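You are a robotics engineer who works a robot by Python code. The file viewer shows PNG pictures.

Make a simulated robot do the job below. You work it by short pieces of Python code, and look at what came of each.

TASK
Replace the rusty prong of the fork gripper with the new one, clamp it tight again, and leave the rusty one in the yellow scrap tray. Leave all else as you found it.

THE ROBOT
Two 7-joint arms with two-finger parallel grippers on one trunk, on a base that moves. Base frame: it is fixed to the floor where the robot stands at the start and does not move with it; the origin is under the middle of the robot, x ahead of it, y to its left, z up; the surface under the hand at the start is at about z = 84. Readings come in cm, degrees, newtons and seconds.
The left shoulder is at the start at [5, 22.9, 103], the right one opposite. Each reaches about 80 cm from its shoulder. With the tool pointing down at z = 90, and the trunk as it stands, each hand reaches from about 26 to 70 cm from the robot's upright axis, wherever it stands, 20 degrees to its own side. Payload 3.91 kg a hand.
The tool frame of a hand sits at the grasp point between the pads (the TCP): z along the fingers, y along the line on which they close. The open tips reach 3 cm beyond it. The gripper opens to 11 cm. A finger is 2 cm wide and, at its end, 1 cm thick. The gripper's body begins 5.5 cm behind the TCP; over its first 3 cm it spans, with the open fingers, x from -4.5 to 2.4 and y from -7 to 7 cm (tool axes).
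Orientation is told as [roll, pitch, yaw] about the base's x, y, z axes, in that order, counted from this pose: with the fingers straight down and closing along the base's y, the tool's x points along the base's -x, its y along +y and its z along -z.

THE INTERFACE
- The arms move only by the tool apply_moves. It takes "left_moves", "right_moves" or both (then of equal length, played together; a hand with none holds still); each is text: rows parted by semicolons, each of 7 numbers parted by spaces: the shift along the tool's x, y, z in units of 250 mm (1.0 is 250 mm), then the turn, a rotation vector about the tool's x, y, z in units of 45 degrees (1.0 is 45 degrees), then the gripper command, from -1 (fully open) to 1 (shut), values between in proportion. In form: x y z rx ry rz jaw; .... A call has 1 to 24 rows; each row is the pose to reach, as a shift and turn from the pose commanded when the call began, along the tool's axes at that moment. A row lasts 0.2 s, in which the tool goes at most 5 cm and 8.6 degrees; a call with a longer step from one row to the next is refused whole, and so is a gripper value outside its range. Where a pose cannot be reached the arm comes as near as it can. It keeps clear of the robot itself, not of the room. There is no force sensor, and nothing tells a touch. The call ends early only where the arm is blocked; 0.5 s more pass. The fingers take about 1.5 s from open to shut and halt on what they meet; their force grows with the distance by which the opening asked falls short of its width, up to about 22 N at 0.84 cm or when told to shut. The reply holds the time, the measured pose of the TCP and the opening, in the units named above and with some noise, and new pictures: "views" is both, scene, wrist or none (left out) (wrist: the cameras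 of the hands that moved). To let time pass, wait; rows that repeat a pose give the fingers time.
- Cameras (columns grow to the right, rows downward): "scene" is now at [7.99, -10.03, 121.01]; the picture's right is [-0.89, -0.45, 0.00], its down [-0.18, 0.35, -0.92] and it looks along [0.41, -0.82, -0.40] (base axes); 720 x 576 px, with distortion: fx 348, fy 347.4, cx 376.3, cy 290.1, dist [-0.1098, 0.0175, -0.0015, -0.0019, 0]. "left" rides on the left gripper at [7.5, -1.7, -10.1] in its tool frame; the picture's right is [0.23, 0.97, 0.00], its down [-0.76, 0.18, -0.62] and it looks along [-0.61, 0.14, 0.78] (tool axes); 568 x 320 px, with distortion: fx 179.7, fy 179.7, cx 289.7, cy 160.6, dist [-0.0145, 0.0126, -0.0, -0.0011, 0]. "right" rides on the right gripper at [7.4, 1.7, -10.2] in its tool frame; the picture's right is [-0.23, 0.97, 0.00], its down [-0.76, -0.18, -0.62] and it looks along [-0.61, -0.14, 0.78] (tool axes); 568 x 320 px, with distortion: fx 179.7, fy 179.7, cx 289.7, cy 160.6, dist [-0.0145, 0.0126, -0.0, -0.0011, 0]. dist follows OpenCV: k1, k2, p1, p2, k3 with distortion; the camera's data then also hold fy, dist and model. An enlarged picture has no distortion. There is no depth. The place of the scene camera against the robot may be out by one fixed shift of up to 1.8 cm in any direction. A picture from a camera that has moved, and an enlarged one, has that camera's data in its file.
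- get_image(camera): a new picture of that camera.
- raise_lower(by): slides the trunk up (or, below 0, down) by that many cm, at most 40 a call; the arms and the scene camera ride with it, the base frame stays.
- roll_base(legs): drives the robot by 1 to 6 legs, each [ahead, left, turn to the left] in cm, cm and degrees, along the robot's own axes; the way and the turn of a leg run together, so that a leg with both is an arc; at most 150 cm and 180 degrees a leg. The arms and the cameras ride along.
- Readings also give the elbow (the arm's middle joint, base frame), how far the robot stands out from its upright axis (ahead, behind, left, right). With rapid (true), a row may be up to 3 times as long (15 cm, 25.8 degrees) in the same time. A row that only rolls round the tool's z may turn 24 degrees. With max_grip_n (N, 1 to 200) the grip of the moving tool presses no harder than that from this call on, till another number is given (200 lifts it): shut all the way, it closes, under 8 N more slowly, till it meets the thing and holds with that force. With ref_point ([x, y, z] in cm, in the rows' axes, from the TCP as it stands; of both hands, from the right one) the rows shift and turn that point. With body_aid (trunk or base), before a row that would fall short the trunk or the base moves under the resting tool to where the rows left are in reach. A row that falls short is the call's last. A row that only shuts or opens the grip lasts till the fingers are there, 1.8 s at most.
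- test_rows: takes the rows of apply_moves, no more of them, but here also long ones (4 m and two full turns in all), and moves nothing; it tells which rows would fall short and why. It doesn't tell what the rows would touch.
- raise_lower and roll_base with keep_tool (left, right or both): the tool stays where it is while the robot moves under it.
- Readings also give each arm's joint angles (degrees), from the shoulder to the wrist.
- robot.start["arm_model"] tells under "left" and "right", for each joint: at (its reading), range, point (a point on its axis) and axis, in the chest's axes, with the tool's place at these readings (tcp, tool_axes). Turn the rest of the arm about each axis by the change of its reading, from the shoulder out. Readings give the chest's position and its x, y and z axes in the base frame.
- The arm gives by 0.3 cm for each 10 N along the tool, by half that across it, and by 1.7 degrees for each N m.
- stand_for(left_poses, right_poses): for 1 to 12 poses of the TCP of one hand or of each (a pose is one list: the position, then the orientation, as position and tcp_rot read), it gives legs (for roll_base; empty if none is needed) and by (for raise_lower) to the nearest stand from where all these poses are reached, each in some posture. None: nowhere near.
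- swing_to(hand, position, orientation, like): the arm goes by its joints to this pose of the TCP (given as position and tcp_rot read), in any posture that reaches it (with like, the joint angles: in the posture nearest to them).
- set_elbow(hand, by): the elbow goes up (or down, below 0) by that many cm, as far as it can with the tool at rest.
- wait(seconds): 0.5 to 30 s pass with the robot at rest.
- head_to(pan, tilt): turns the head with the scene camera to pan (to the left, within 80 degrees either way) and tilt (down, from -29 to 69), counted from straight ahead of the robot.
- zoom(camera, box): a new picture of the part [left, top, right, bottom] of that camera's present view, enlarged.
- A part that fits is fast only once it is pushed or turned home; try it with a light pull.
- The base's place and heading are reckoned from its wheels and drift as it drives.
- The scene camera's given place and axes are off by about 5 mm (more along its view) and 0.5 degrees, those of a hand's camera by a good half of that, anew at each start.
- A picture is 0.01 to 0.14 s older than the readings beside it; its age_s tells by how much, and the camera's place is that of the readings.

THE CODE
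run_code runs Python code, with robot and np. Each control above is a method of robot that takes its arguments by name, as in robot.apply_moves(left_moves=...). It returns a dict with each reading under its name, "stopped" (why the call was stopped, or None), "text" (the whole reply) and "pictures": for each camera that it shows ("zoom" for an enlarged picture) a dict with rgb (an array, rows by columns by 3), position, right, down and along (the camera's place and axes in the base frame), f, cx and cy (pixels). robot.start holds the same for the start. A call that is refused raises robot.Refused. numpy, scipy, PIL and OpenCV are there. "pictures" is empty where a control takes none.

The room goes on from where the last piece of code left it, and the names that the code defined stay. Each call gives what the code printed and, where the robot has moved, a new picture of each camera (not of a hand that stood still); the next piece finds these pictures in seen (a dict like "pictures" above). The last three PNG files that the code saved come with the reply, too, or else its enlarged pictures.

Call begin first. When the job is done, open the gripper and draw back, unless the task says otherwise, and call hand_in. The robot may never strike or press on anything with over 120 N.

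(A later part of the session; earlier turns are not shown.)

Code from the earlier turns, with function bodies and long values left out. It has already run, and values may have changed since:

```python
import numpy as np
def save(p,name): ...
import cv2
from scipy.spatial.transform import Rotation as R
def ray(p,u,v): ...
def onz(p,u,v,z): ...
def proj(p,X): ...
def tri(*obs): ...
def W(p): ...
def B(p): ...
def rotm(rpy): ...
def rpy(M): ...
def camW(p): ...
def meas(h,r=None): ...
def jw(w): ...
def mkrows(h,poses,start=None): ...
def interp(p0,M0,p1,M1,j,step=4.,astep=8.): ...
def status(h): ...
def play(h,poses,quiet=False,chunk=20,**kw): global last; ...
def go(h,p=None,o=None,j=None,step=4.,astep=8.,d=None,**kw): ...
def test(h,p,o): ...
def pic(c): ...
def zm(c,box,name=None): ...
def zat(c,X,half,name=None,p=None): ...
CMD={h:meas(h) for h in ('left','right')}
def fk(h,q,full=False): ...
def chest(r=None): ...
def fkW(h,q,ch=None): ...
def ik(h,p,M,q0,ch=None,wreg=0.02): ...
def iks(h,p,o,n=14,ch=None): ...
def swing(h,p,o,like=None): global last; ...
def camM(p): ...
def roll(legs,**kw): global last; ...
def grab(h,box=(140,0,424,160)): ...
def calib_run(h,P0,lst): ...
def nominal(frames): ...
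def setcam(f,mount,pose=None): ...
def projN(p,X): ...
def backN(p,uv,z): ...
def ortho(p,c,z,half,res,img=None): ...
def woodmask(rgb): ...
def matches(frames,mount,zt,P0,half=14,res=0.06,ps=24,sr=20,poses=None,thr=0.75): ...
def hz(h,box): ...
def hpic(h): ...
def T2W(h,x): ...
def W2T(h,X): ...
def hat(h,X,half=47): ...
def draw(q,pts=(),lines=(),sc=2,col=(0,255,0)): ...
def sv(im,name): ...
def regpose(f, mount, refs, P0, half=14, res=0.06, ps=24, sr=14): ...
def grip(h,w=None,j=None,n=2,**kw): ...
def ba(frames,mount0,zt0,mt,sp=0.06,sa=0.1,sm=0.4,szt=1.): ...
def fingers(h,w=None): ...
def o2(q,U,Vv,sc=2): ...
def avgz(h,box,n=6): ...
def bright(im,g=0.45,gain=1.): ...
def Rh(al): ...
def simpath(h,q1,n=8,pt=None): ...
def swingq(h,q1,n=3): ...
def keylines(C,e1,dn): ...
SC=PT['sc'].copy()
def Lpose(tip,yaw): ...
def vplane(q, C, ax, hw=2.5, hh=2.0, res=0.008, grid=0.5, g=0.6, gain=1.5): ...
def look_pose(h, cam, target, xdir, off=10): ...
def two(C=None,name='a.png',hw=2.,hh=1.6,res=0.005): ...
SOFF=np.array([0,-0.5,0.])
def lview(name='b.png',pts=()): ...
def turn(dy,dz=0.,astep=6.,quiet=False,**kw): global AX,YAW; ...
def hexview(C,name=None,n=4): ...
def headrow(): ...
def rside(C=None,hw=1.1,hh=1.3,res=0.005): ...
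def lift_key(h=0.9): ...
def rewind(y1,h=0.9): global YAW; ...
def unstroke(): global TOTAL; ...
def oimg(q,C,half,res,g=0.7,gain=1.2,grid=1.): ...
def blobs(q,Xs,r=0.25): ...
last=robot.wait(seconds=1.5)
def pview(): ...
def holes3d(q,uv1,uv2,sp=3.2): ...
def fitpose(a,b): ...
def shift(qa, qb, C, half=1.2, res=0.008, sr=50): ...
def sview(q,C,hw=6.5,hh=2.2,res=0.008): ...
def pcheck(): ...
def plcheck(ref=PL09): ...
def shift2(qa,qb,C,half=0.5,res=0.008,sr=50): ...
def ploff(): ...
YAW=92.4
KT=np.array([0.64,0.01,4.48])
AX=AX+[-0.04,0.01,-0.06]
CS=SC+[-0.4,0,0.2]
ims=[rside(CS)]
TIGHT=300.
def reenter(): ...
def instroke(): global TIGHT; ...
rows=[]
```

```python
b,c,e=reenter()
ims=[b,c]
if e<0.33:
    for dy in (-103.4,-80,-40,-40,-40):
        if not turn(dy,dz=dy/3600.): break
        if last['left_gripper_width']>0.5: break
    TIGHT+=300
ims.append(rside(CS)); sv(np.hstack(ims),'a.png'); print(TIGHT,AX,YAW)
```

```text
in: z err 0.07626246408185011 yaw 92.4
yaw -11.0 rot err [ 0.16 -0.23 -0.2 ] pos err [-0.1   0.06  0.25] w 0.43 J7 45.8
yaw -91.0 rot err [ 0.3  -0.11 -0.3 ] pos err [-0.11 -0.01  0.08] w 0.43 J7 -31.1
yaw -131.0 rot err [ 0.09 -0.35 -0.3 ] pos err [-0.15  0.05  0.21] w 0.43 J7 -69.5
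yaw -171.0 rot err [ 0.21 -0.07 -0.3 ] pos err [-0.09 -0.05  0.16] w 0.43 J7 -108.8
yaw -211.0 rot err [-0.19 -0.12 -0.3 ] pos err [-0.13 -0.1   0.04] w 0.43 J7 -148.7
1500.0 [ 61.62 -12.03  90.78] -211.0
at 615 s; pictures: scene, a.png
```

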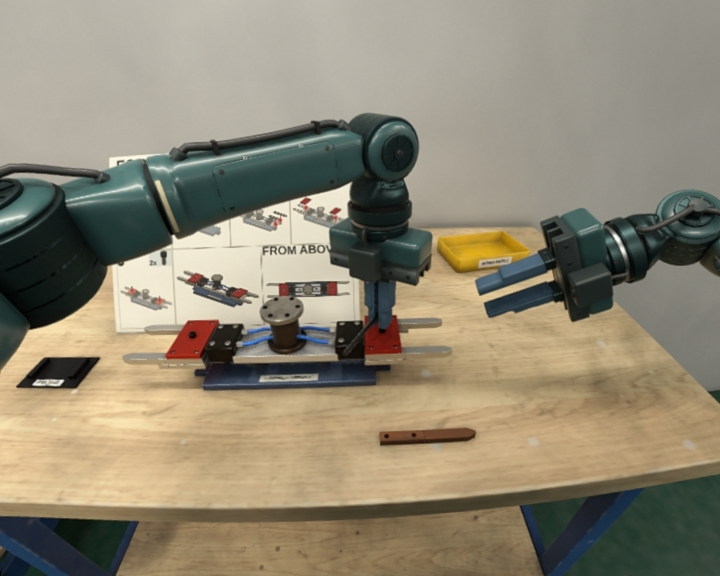

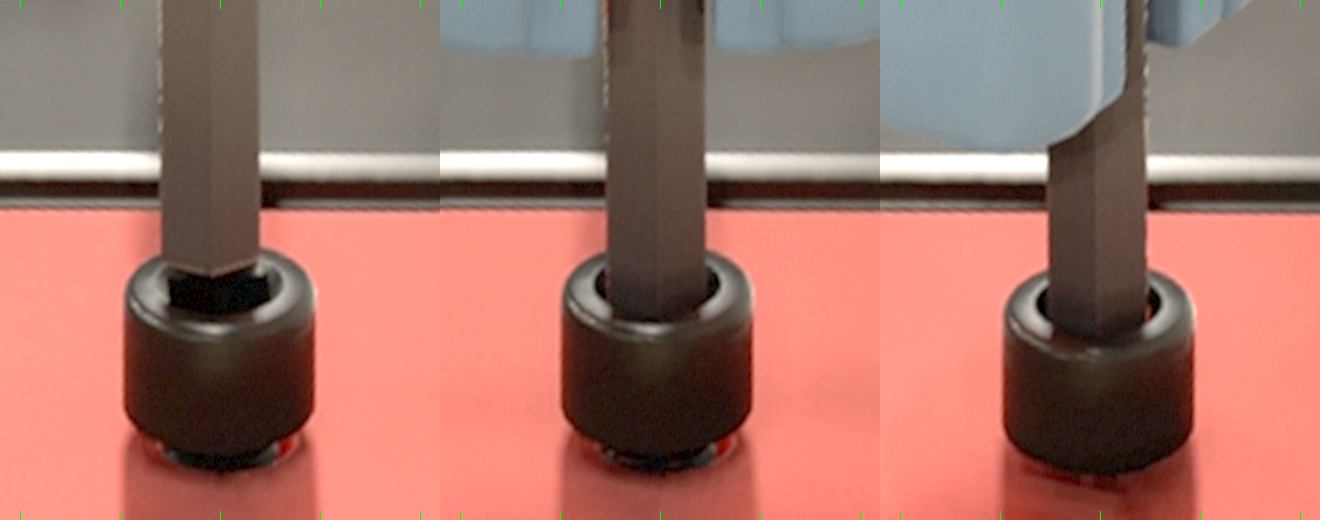

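```python
b,c,e=reenter()
def yerr():
    p,M=meas('left'); return R.from_matrix(M@CMD['left'][1].T).as_rotvec(degrees=True)[2]
LOG=[]
if e<0.33:
    turn(-63.4,dz=-63.4/3600)
    for i in range(26):
        if not turn(-6,dz=-6/3600.*(i<12),astep=3): break
        LOG.append((YAW,yerr(),last['left_gripper_width']))
        if last['left_gripper_width']>0.47 or yerr()>0.45: break
sv(np.hstack([b,c,rside(CS)]),'a.png'); lview();
```

```text
in: z err 0.10054024185961907 yaw 92.4
yaw 29.0 rot err [ 0.19 -0.35 -0.3 ] pos err [-0.03  0.02  0.03] w 0.43 J7 84.6
yaw 23.0 rot err [ 0.22 -0.01  0.  ] pos err [-0.03  0.03  0.19] w 0.43 J7 78.9
yaw 17.0 rot err [-0.13 -0.25 -0.  ] pos err [-0.04  0.05  0.19] w 0.43 J7 73.3
yaw 11.0 rot err [0.2  0.04 0.3 ] pos err [-0.13  0.15  0.07] w 0.43 J7 67.7
yaw 5.0 rot err [ 0.31 -0.07  0.2 ] pos err [0.09 0.02 0.13] w 0.43 J7 61.5
yaw -1.0 rot err [ 0.2 -0.1  0.3] pos err [-0.08  0.    0.17] w 0.43 J7 55.8
yaw -7.0 rot err [ 0.19 -0.12  0.1 ] pos err [-0.09  0.09  0.16] w 0.43 J7 50.0
yaw -13.0 rot err [ 0.27 -0.16  0.1 ] pos err [0.02 0.16 0.07] w 0.43 J7 44.2
yaw -19.0 rot err [ 0.06 -0.13 -0.1 ] pos err [0.03 0.17 0.07] w 0.43 J7 37.6
yaw -25.0 rot err [ 0.22  0.23 -0.2 ] pos err [-0.07 -0.07  0.17] w 0.43 J7 31.6
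yaw -31.0 rot err [-0.15 -0.26  0.1 ] pos err [-0.17 -0.04  0.04] w 0.43 J7 26.6
yaw -37.0 rot err [ 0.18  0.24 -0.1 ] pos err [-0.06 -0.05  0.09] w 0.43 J7 20.3
yaw -43.0 rot err [ 0.36 -0.06 -0.1 ] pos err [-0.06 -0.05  0.14] w 0.43 J7 14.8
yaw -49.0 rot err [ 0.26 -0.3   0.2 ] pos err [-0.12  0.04  0.01] w 0.43 J7 9.6
yaw -55.0 rot err [ 0.14 -0.02  0.1 ] pos err [-0.03 -0.02  0.08] w 0.43 J7 3.6
yaw -61.0 rot err [ 0.37 -0.25 -0.  ] pos err [-0.03 -0.07  0.12] w 0.43 J7 -2.6
yaw -67.0 rot err [ 0.35 -0.07  0.1 ] pos err [ 0.06 -0.05  0.2 ] w 0.43 J7 -8.3
yaw -73.0 rot err [ 0.4  -0.29  0.2 ] pos err [ 0.01 -0.02  0.05] w 0.43 J7 -13.7
yaw -79.0 rot err [ 0.43 -0.12  0.3 ] pos err [ 0.04 -0.12 -0.01] w 0.43 J7 -19.4
yaw -85.0 rot err [0.5  0.04 0.2 ] pos err [-0.12 -0.04 -0.  ] w 0.43 J7 -25.2
yaw -91.0 rot err [0.1 0.1 0.2] pos err [-0.11 -0.02 -0.  ] w 0.43 J7 -31.2
yaw -97.0 rot err [0.22 0.17 0.2 ] pos err [-0.14  0.02 -0.01] w 0.43 J7 -36.9
yaw -103.0 rot err [0.22 0.05 0.3 ] pos err [-0.12  0.04  0.14] w 0.43 J7 -42.3
yaw -109.0 rot err [0.54 0.03 0.3 ] pos err [-0.02 -0.02  0.1 ] w 0.43 J7 -48.1
yaw -115.0 rot err [ 0.19 -0.31  0.3 ] pos err [-0.01 -0.03  0.08] w 0.43 J7 -54.1
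yaw -121.0 rot err [ 0.16 -0.33  0.4 ] pos err [-0.03 -0.04  0.08] w 0.43 J7 -59.5
yaw -127.0 rot err [ 0.22 -0.04  0.2 ] pos err [-0.02 -0.04  0.08] w 0.43 J7 -65.6
at 647 s; pictures: scene, left, a.png, b.png
```

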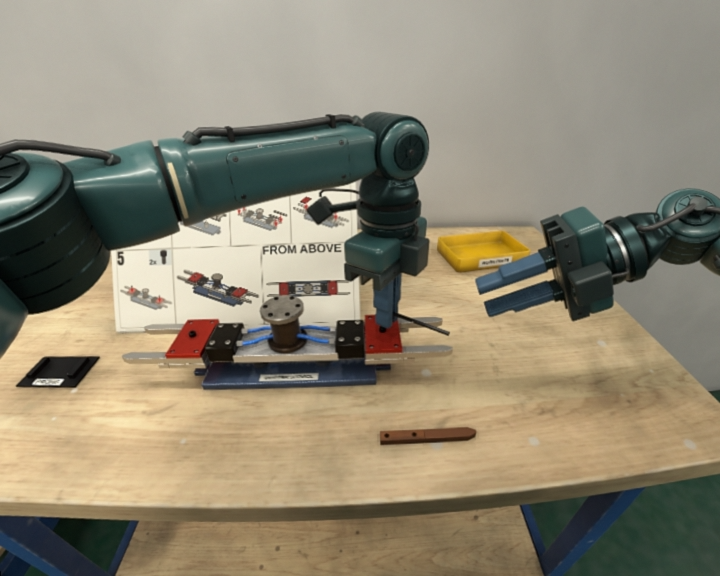

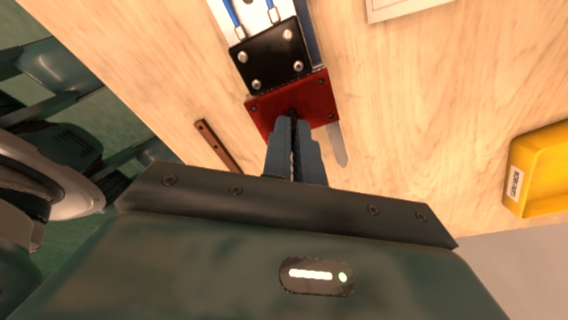

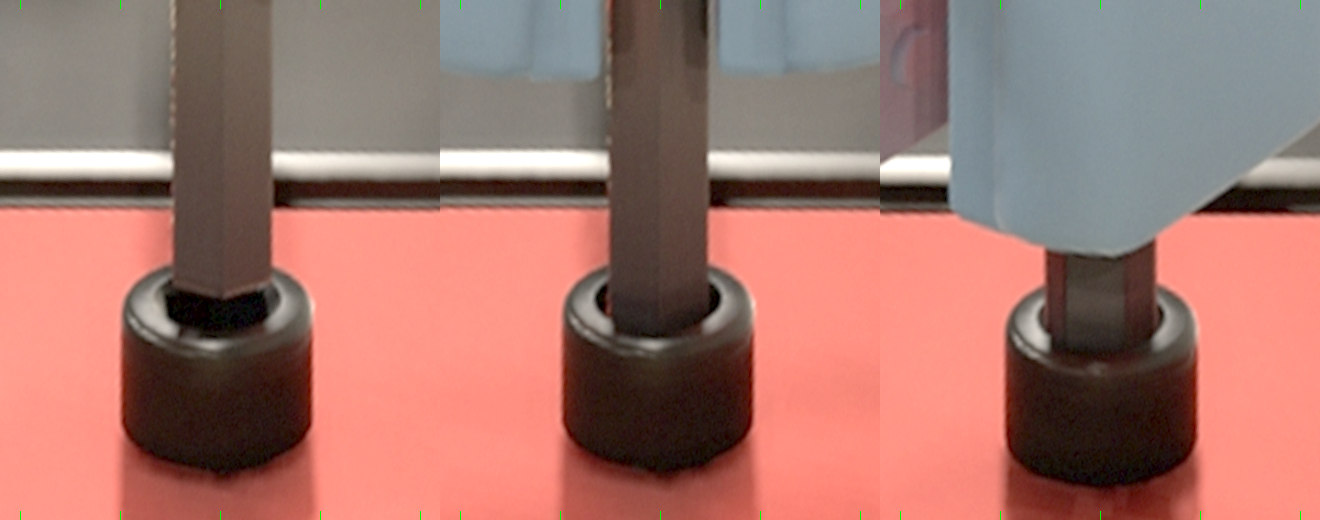

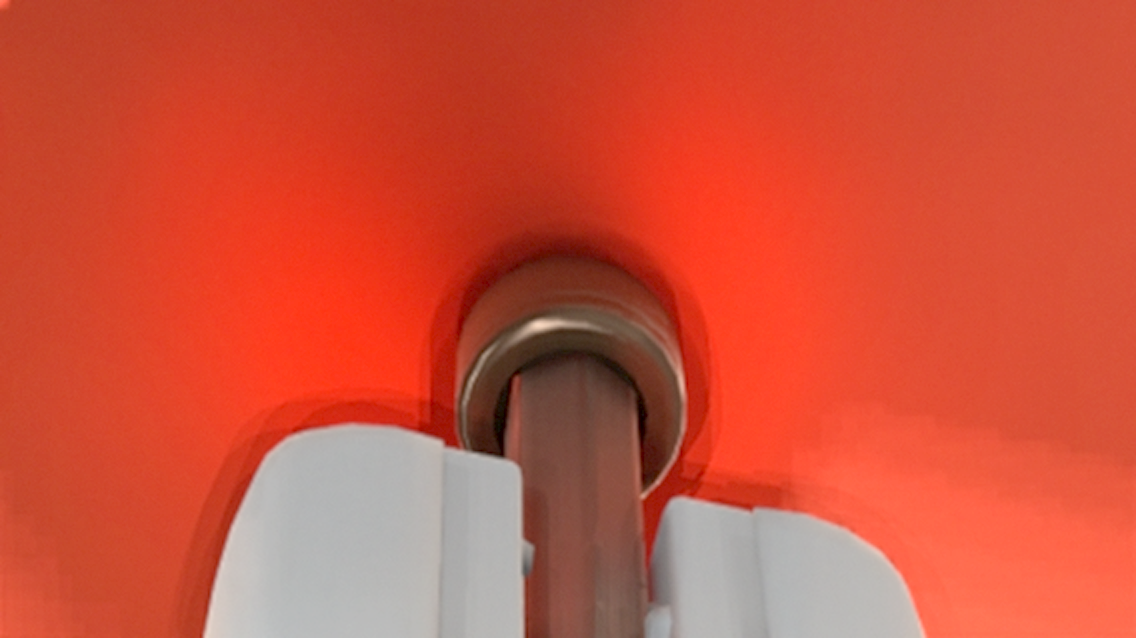

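```python
for i in range(14):
    if not turn(-4,astep=2): break
    LOG.append((YAW,yerr(),last['left_gripper_width']))
    if last['left_gripper_width']>0.48 or yerr()>0.85: break
sv(rside(CS),'a.png'); lview();
```

```text
yaw -131.0 rot err [ 0.36 -0.05  0.1 ] pos err [-0.04  0.01 -0.08] w 0.43 J7 -69.8
yaw -135.0 rot err [ 0.35 -0.07  0.3 ] pos err [-0.05  0.01 -0.09] w 0.43 J7 -73.3
yaw -139.0 rot err [-0.01 -0.14 -0.  ] pos err [-0.08 -0.11  0.18] w 0.43 J7 -77.4
yaw -143.0 rot err [ 0.04 -0.22  0.2 ] pos err [-0.08 -0.12  0.18] w 0.43 J7 -80.9
yaw -147.0 rot err [ 0.16 -0.25  0.1 ] pos err [-0.06  0.01  0.08] w 0.43 J7 -84.8
yaw -151.0 rot err [0.  0.  0.1] pos err [-0.05  0.01  0.08] w 0.43 J7 -88.8
yaw -155.0 rot err [ 0.22 -0.01  0.  ] pos err [ 0.01 -0.01  0.05] w 0.43 J7 -92.8
yaw -159.0 rot err [ 0.29 -0.21  0.1 ] pos err [-0.01 -0.01  0.05] w 0.43 J7 -96.3
yaw -163.0 rot err [ 0.35  0.21 -0.  ] pos err [ 0.02 -0.03  0.1 ] w 0.43 J7 -100.7
yaw -167.0 rot err [ 0.37  0.19 -0.  ] pos err [ 0.02 -0.04  0.1 ] w 0.43 J7 -104.8
yaw -171.0 rot err [ 0.48  0.18 -0.  ] pos err [-0.02 -0.04  0.03] w 0.43 J7 -108.7
yaw -175.0 rot err [0.08 0.21 0.1 ] pos err [-0.09 -0.06  0.13] w 0.43 J7 -112.7
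yaw -179.0 rot err [0.2 0.2 0.1] pos err [-0.1  -0.08  0.13] w 0.43 J7 -116.6
yaw -183.0 rot err [ 0.19 -0.21 -0.2 ] pos err [ 0.04 -0.15  0.03] w 0.43 J7 -120.2
at 657 s; pictures: scene, left, a.png, b.png
```

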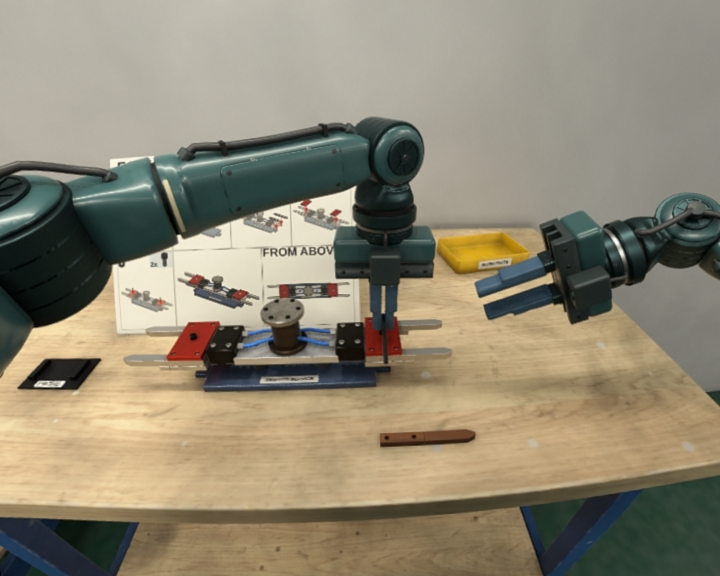

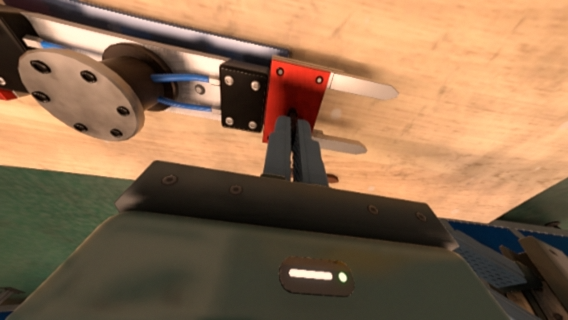

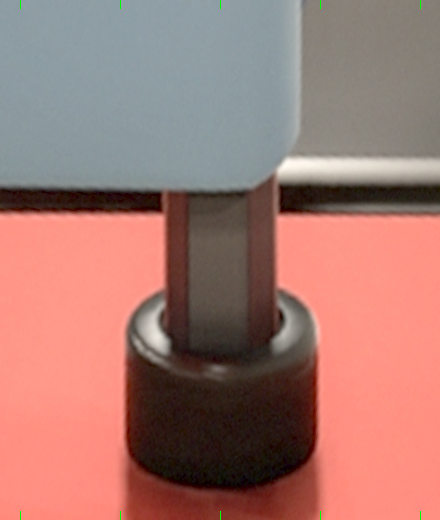

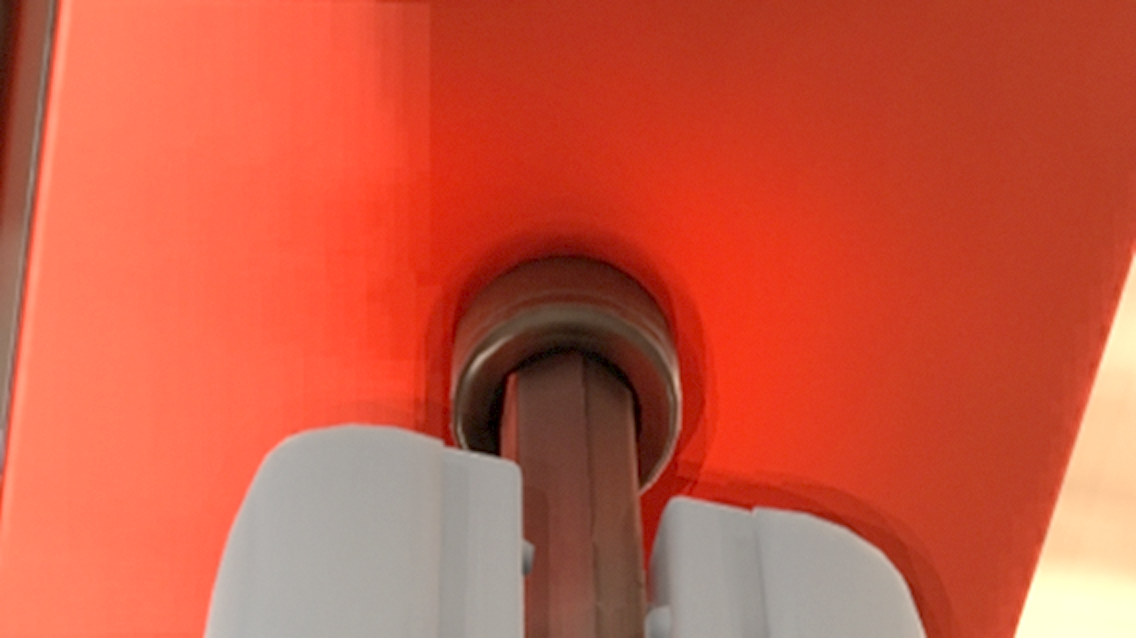

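```python
def keyang():
    tipz=AX[2]+3.27+0.1; a=np.radians(YAW); E=AX+[9.05*np.cos(a),9.05*np.sin(a),3.3]
    s=zat('scene',(E+AX+[0,0,3.3])/2,60); s2=dict(s); s2['position']=s['position']+SOFF
    # strip along the expected arm direction, in the key's plane
    t=np.arange(4.0,8.6,0.02); w=np.arange(-1.5,1.5,0.01); e=np.array([np.cos(a),np.sin(a),0]); n=np.array([-e[1],e[0],0])
    X=AX+[0,0,3.3]+t[:,None,None]*e+w[None,:,None]*n; uv=projN(s2,X).astype(np.float32)
    im=cv2.remap(s['rgb'],uv[...,0],uv[...,1],cv2.INTER_LINEAR); return im
ims=[keyang()]
for i in range(8):
    if not turn(-4,astep=2): break
    LOG.append((YAW,yerr(),last['left_gripper_width'])); ims.append(keyang())
    if last['left_gripper_width']>0.48 or yerr()>0.7: break
sv(np.vstack([np.hstack((ims+[ims[0]*0]*10)[i:i+5]) for i in (0,5)]),'c.png')
sv(rside(CS),'a.png'); lview();
```

```text
yaw -187.0 rot err [0.51 0.04 0.1 ] pos err [ 0.06 -0.18  0.04] w 0.43 J7 -124.3
yaw -191.0 rot err [ 0.41  0.02 -0.  ] pos err [-0.08 -0.11  0.13] w 0.43 J7 -128.3
yaw -195.0 rot err [ 0.12  0.07 -0.2 ] pos err [-0.04 -0.01  0.1 ] w 0.43 J7 -132.3
yaw -199.0 rot err [0.13 0.06 0.5 ] pos err [-0.05 -0.01  0.1 ] w 0.43 J7 -136.1
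yaw -203.0 rot err [ 0.18 -0.08  0.4 ] pos err [ 0.02 -0.06  0.06] w 0.43 J7 -140.0
yaw -207.0 rot err [0.  0.  0.4] pos err [ 0.02 -0.05  0.06] w 0.43 J7 -144.1
yaw -211.0 rot err [0.05 0.09 0.2 ] pos err [-0.14 -0.05  0.04] w 0.43 J7 -148.1
yaw -215.0 rot err [ 0.16 -0.11  0.2 ] pos err [-0.14 -0.06  0.04] w 0.43 J7 -152.2
at 662 s; pictures: scene, left, c.png, a.png, b.png
```

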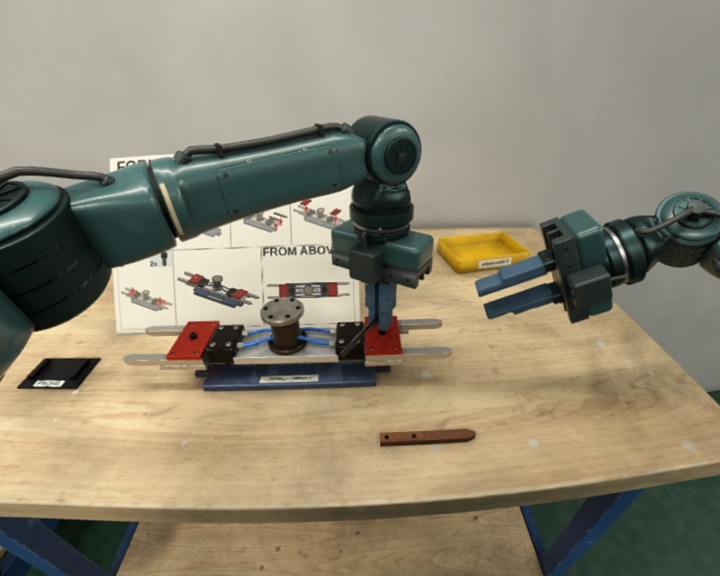

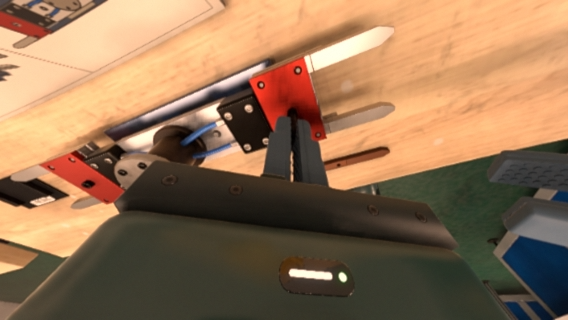

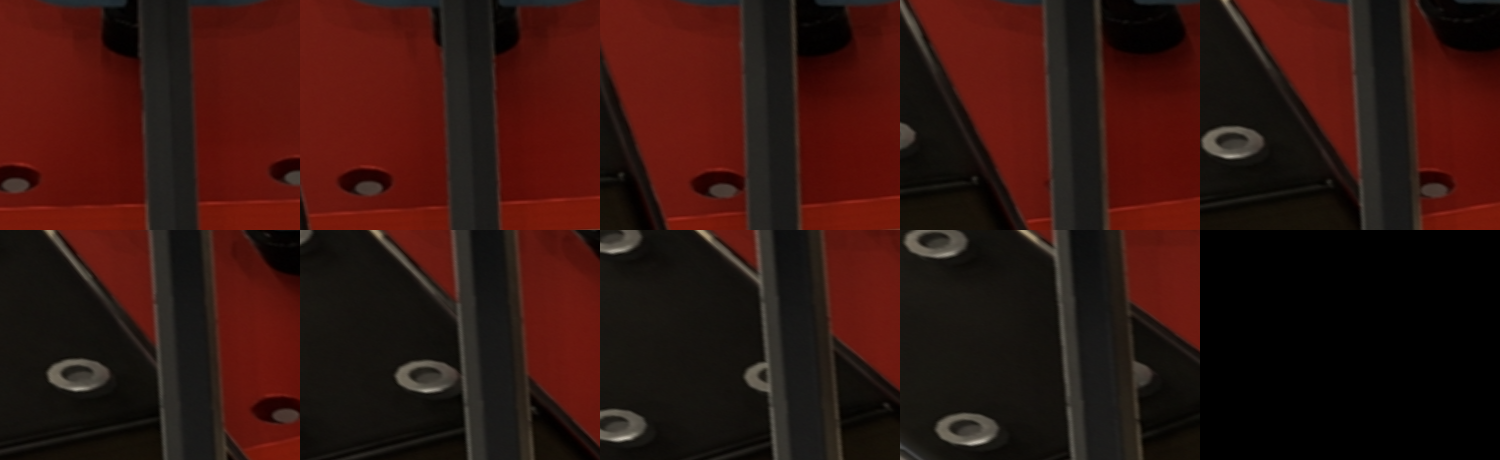

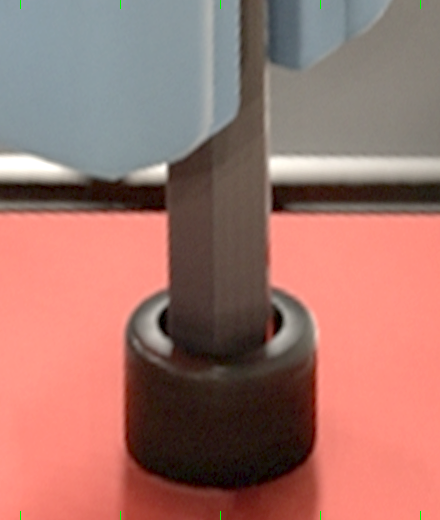

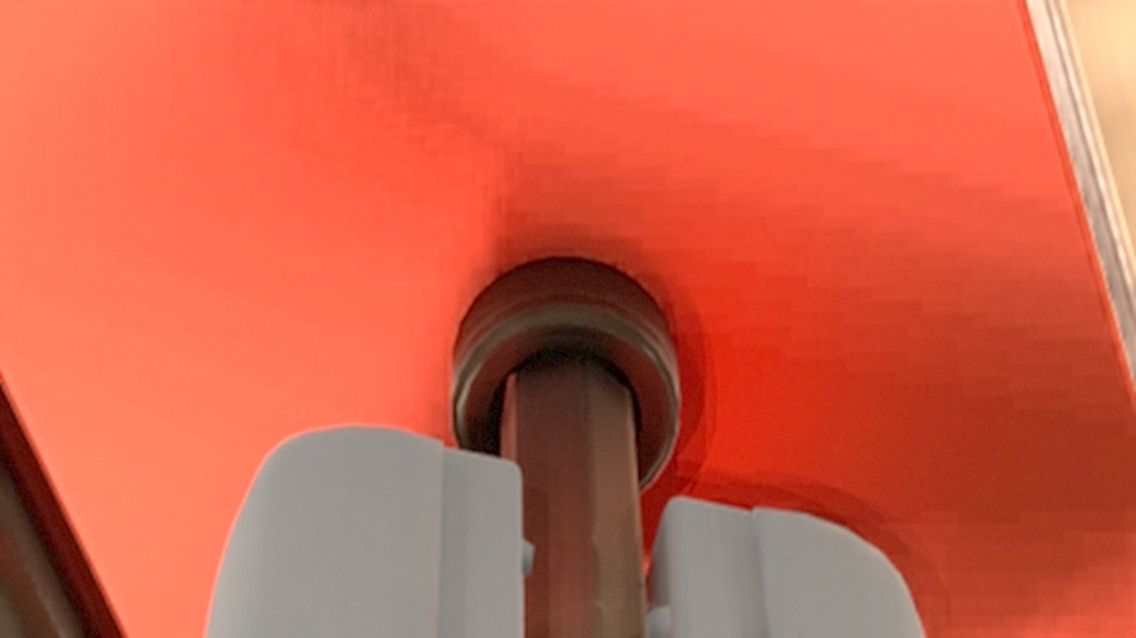

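```python
turn(3.8); lift_key(); go('left',d=[0,0,1.8],step=1,quiet=True)
hexview(SC+[-0.15,0,-0.05],'a.png')
go('left',*Lpose(AX+[0,0,2.7],-121),quiet=True); go('left',*Lpose(AX+[0,0,2.7],-31),quiet=True)
hexview(SC+[-0.15,0,-0.05],'b.png');
```

```text
yaw -211.2 rot err [0.41 0.1  0.1 ] pos err [-0.13 -0.08  0.04] w 0.43 J7 -148.5
at 670 s; pictures: scene, left, a.png, b.png
```

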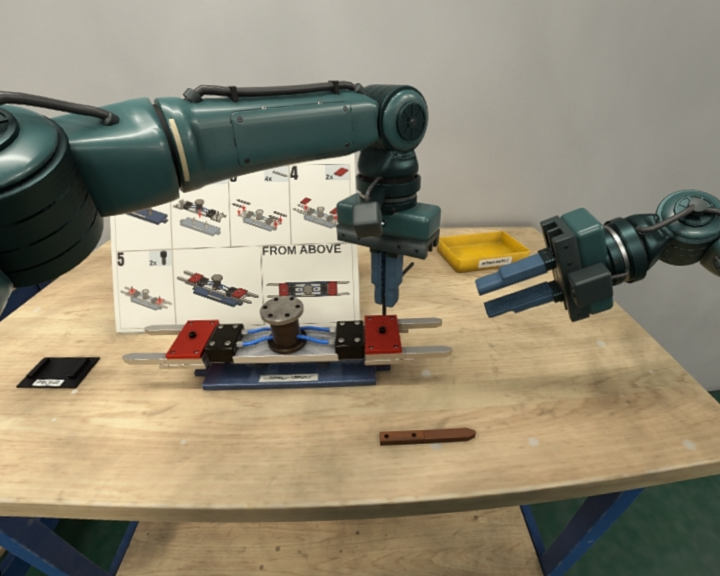

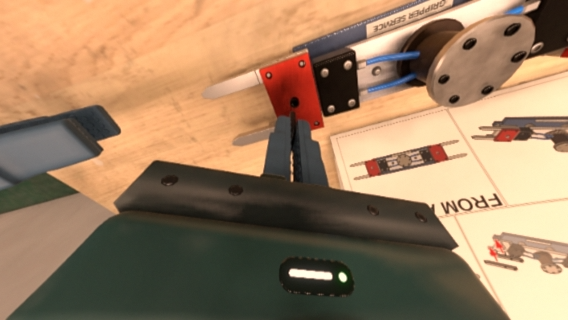

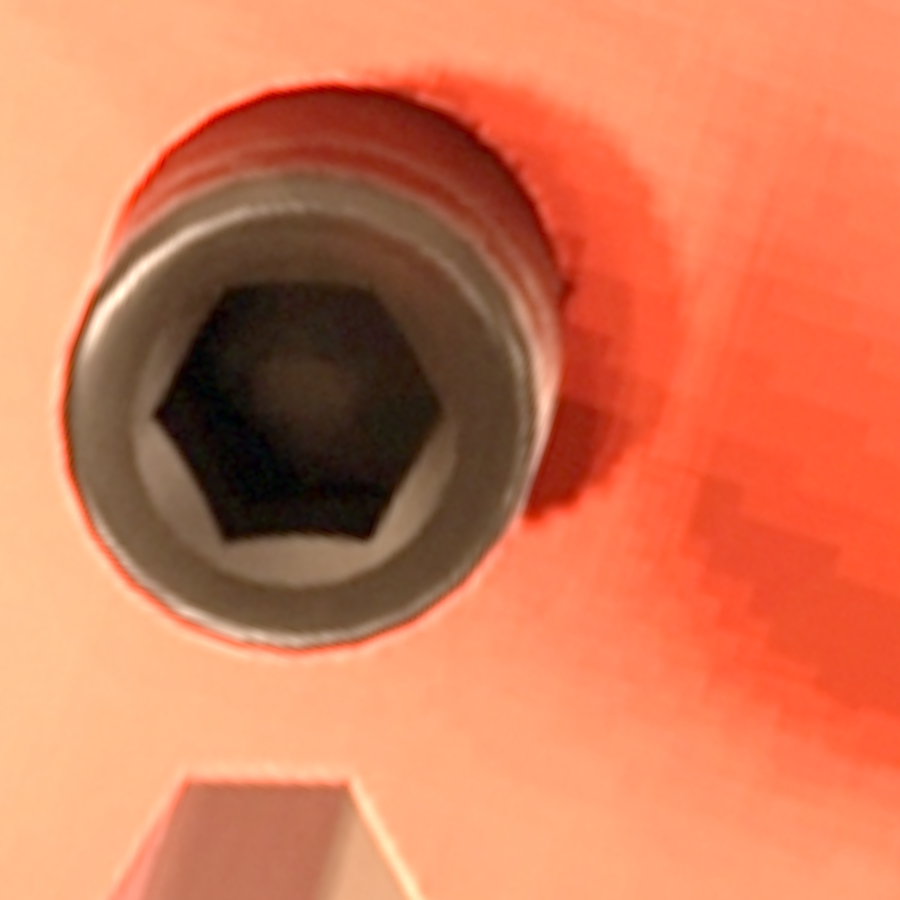

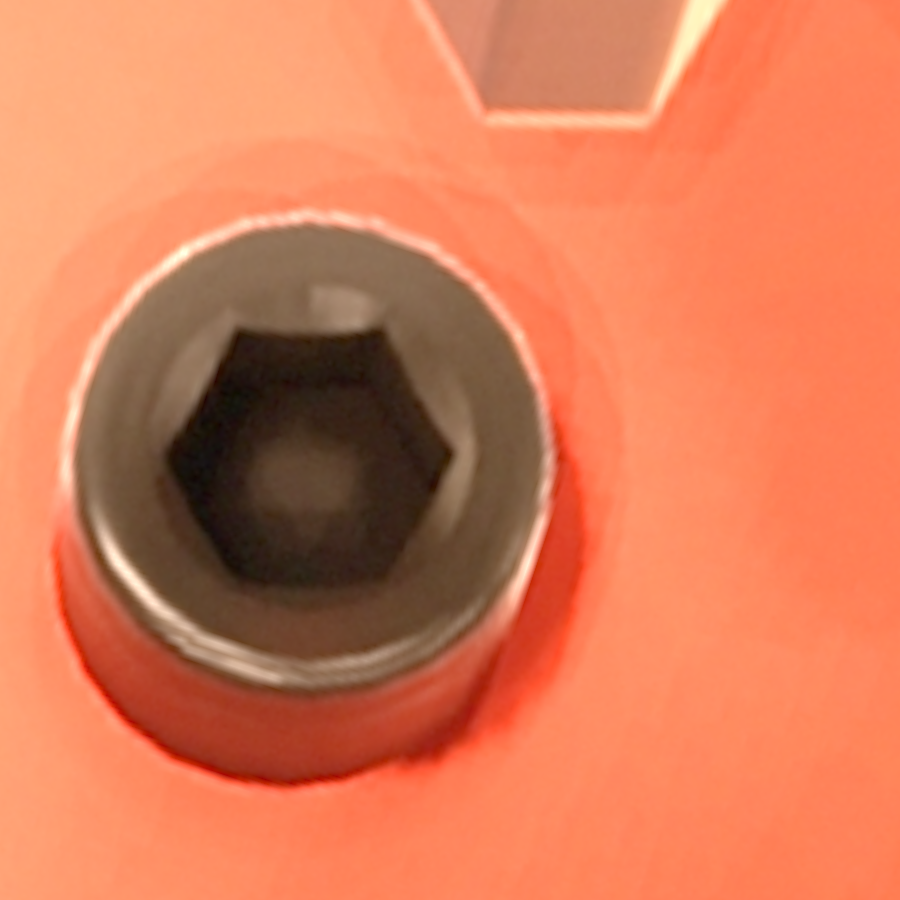

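```python
YAW=-29.3; print(AX,chest()[0])
AX=AX+[0.0,0.18,0]
go('left',*Lpose(AX+[0,0,0.65],YAW),step=0.5)
two(SC); lview();
```

```text
[ 61.62 -12.03  90.74] [ 10.36  -8.17 104.27]
left at [ 62.04 -12.4   95.87] rpy [  0.1   0.  -29.2] err [-0.13 -0.23 -0.  ] 0.1deg w 0.43 J [111.7, -1.8, -106.1, 59.0, 117.0, -87.8, 27.9] t 671.3
at 671 s; pictures: scene, left, a.png, b.png
```

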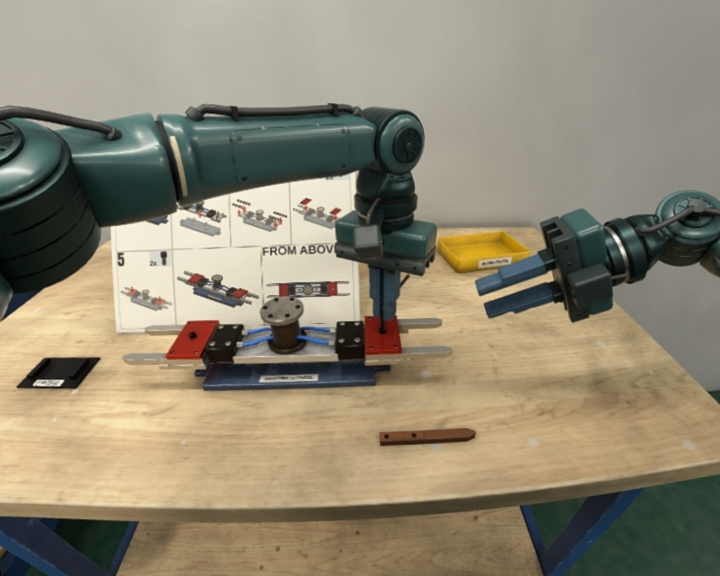

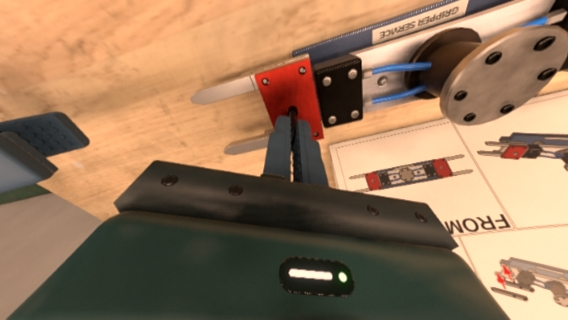

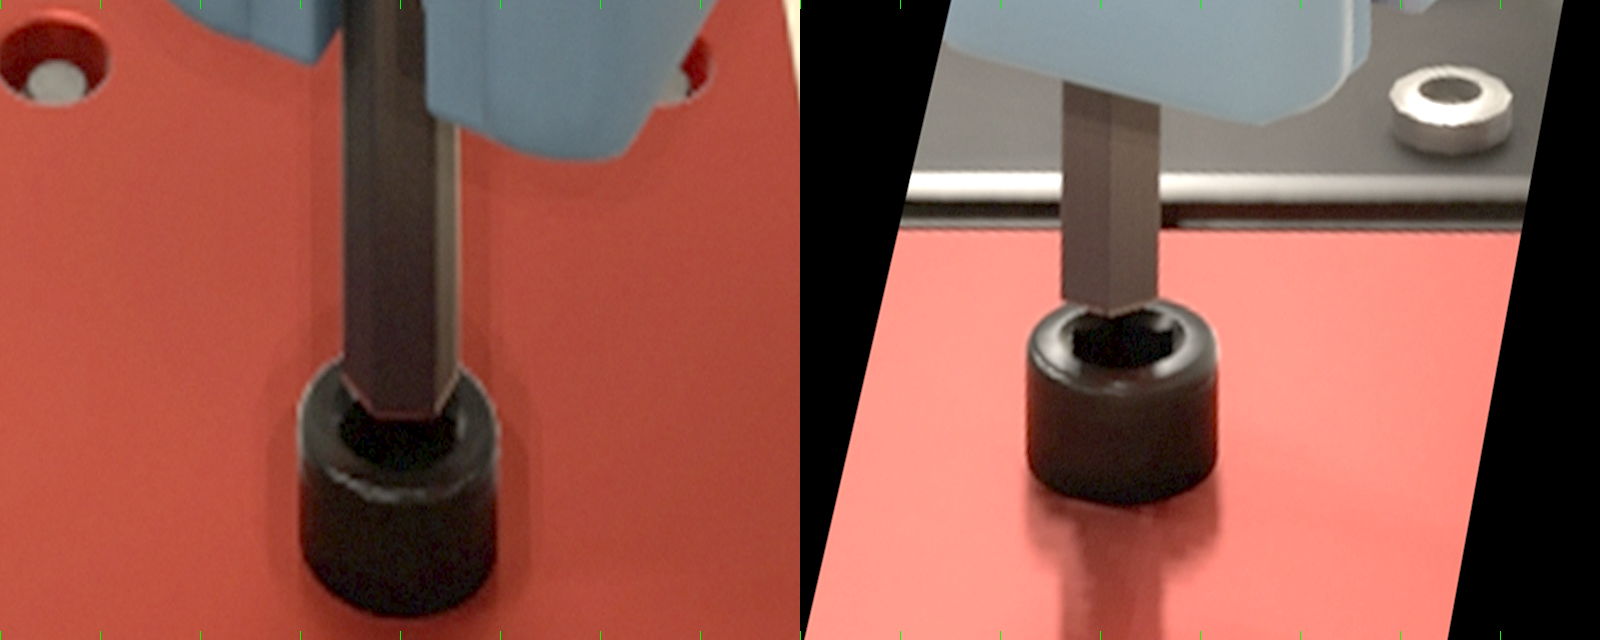

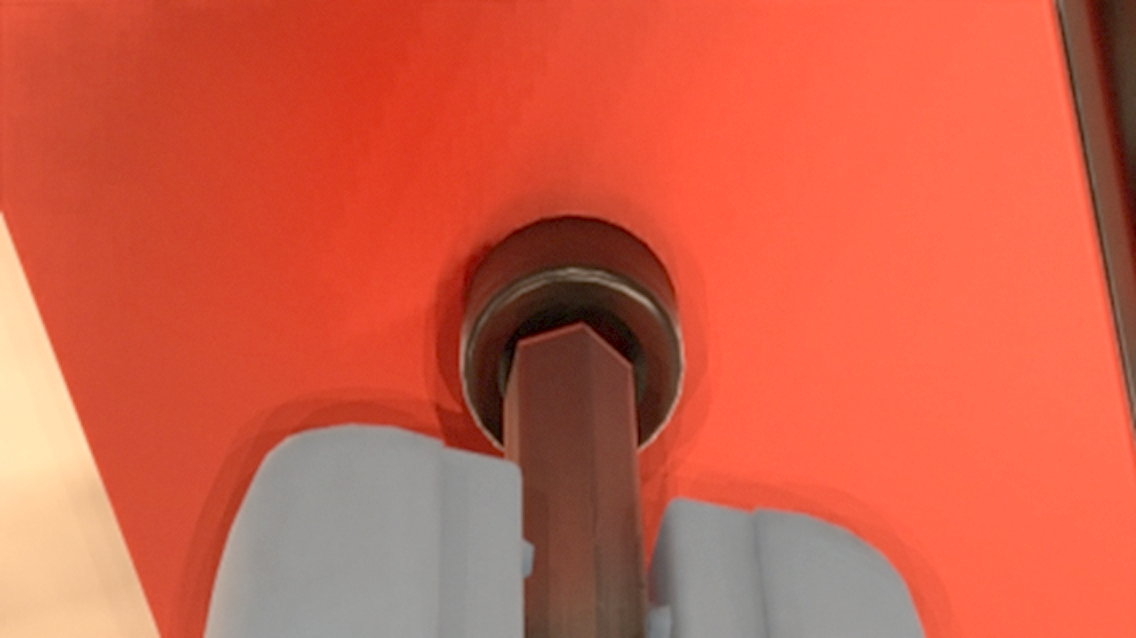

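```python
AX=AX+[0.05,0.02,-0.04]
go('left',*Lpose(AX+[0,0,0.5],YAW),step=0.2,quiet=True)
go('left',*Lpose(AX,YAW),step=0.12)
ims=[rside(CS)]
if meas('left')[0][2]-CMD['left'][0][2]<0.3:
    for i in range(20):
        if not turn(-3,astep=1.5): break
        if last['left_gripper_width']>0.5 or yerr()>0.9: break
ims.append(rside(CS)); sv(np.hstack(ims),'a.png'); lview();
```

```text
left at [ 62.18 -12.28  95.28] rpy [  0.    0.  -29.2] err [-0.04 -0.13  0.1 ] 0.1deg w 0.43 J [111.1, -1.7, -106.2, 59.3, 116.6, -87.2, 28.0] t 673.1
yaw -32.3 rot err [ 0.   0.  -0.2] pos err [-0.04 -0.14  0.1 ] w 0.43 J7 25.0
yaw -35.3 rot err [ 0.02 -0.14  0.1 ] pos err [-0.17 -0.05  0.08] w 0.43 J7 22.2
yaw -38.3 rot err [-0.14 -0.02  0.1 ] pos err [-0.17 -0.05  0.09] w 0.43 J7 19.5
yaw -41.3 rot err [-0.13 -0.15 -0.1 ] pos err [-0.1  -0.1   0.09] w 0.43 J7 16.6
yaw -44.3 rot err [-0.07  0.07 -0.  ] pos err [-0.09 -0.11  0.08] w 0.43 J7 13.6
yaw -47.3 rot err [ 0.07 -0.07 -0.1 ] pos err [-0.08 -0.16  0.01] w 0.43 J7 10.4
yaw -50.3 rot err [ 0.14 -0.01 -0.  ] pos err [-0.09 -0.14  0.01] w 0.43 J7 7.7
yaw -53.3 rot err [ 0.12 -0.16  0.1 ] pos err [-0.11 -0.25  0.15] w 0.43 J7 4.9
yaw -56.3 rot err [ 0.03 -0.22  0.  ] pos err [-0.11 -0.25  0.15] w 0.43 J7 2.1
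yaw -59.3 rot err [0.  0.  0.2] pos err [-0.11 -0.24  0.13] w 0.43 J7 -0.5
yaw -62.3 rot err [-0.17 -0.32  0.  ] pos err [-0.12 -0.23  0.14] w 0.43 J7 -3.5
yaw -65.3 rot err [-0.23 -0.22  0.1 ] pos err [-0.16 -0.17  0.2 ] w 0.43 J7 -6.2
yaw -68.3 rot err [-0.09 -0.04  0.  ] pos err [-0.14 -0.18  0.19] w 0.43 J7 -9.4
yaw -71.3 rot err [-0.19 -0.06  0.1 ] pos err [-0.06 -0.21  0.05] w 0.43 J7 -12.5
yaw -74.3 rot err [ 0.05 -0.19  0.2 ] pos err [-0.06 -0.22  0.05] w 0.43 J7 -15.3
yaw -77.3 rot err [-0.1  -0.02  0.3 ] pos err [-0.06 -0.19  0.03] w 0.43 J7 -17.9
yaw -80.3 rot err [-0.39 -0.07  0.4 ] pos err [-0.06 -0.17  0.04] w 0.43 J7 -20.9
yaw -83.3 rot err [-0.11  0.09  0.3 ] pos err [-0.03 -0.19  0.03] w 0.43 J7 -23.9
yaw -86.3 rot err [-0.11  0.09  0.2 ] pos err [-0.01 -0.13  0.22] w 0.43 J7 -26.7
yaw -89.3 rot err [-0.21  0.4   0.4 ] pos err [ 0.02 -0.14  0.22] w 0.43 J7 -29.7
at 687 s; pictures: scene, left, a.png, b.png
```

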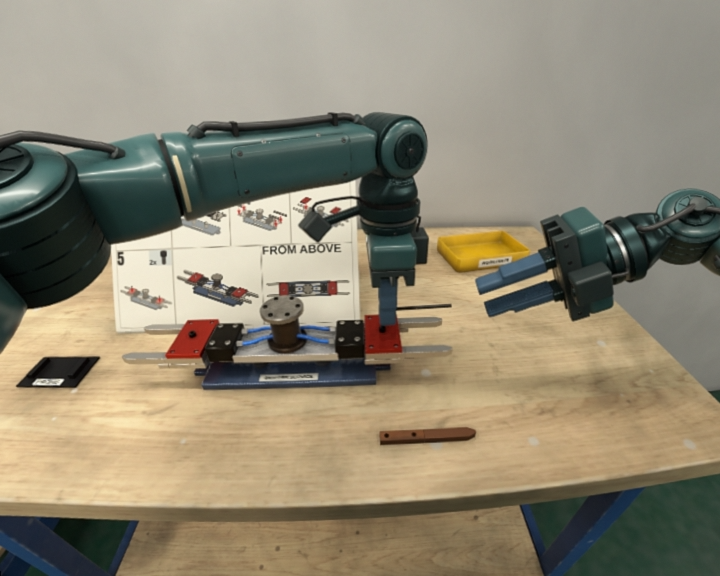

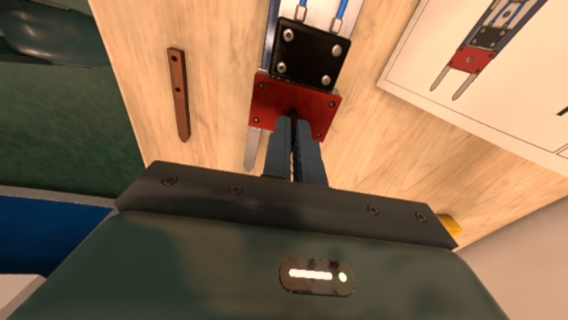

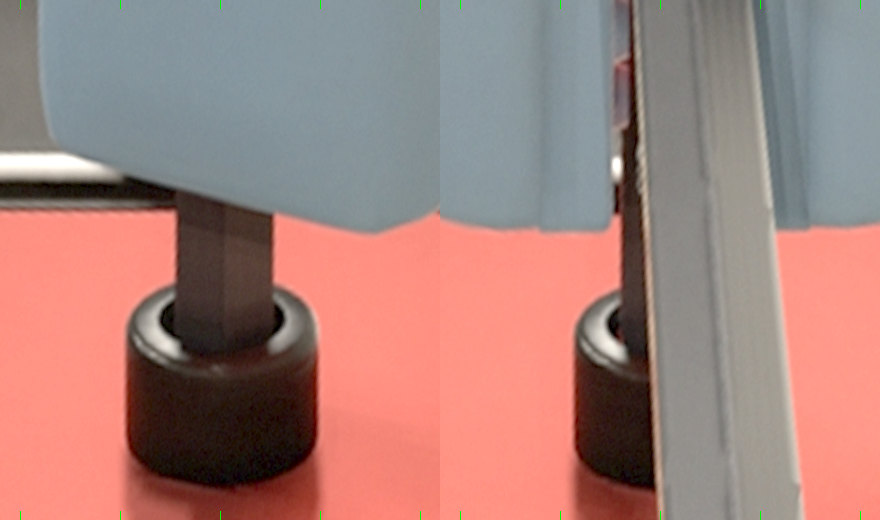

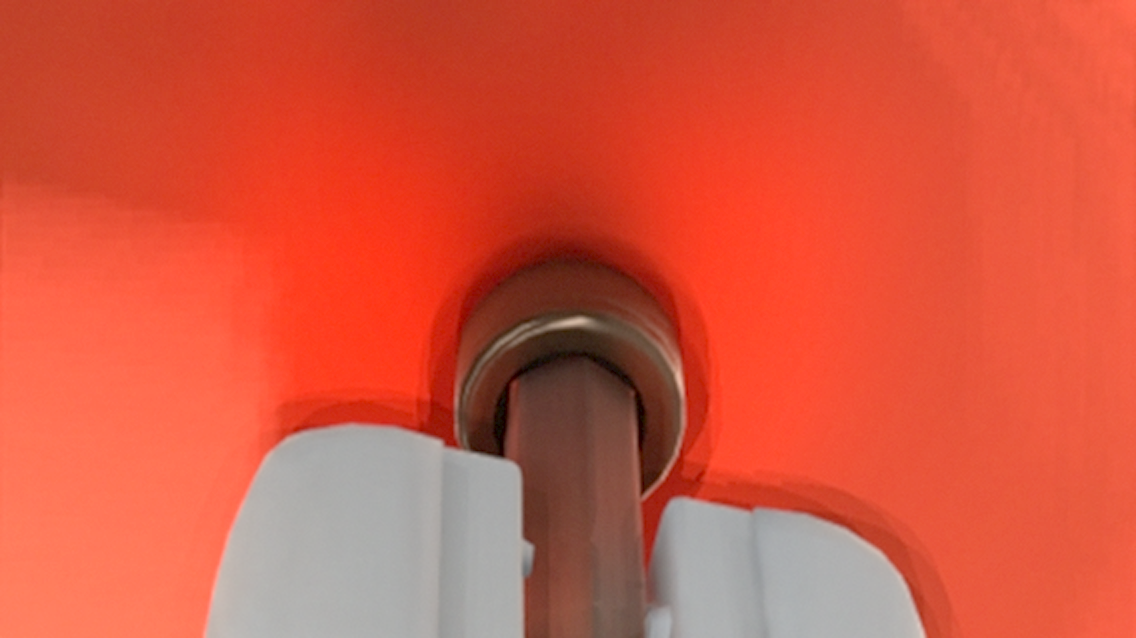

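```python
def keyend():
    a=np.radians(YAW); E=AX+[9.05*np.cos(a),9.05*np.sin(a),3.3]
    return vplane(hat('right',E,30),E,[1,0,0],1.6,1.2,0.005)
k0=keyend(); ks=[k0]
for i in range(3):
    turn(2.5,astep=1.5); ks.append(keyend())
sv(np.vstack([np.hstack(ks[:2]),np.hstack(ks[2:])]),'c.png')
lift_key(); go('left',d=[0,0,1.8],step=1,quiet=True)
hexview(SC+[-0.15,0.2,-0.05],'a.png');
```

```text
yaw -86.8 rot err [-0.3  -0.02 -0.4 ] pos err [-0.01 -0.13  0.22] w 0.43 J7 -27.6
yaw -84.3 rot err [-0.07 -0.31  0.2 ] pos err [-0.03 -0.16  0.22] w 0.43 J7 -24.6
yaw -81.8 rot err [ 0.04 -0.3  -0.1 ] pos err [-0.04 -0.16  0.22] w 0.43 J7 -22.3
at 691 s; pictures: scene, left, c.png, a.png
```

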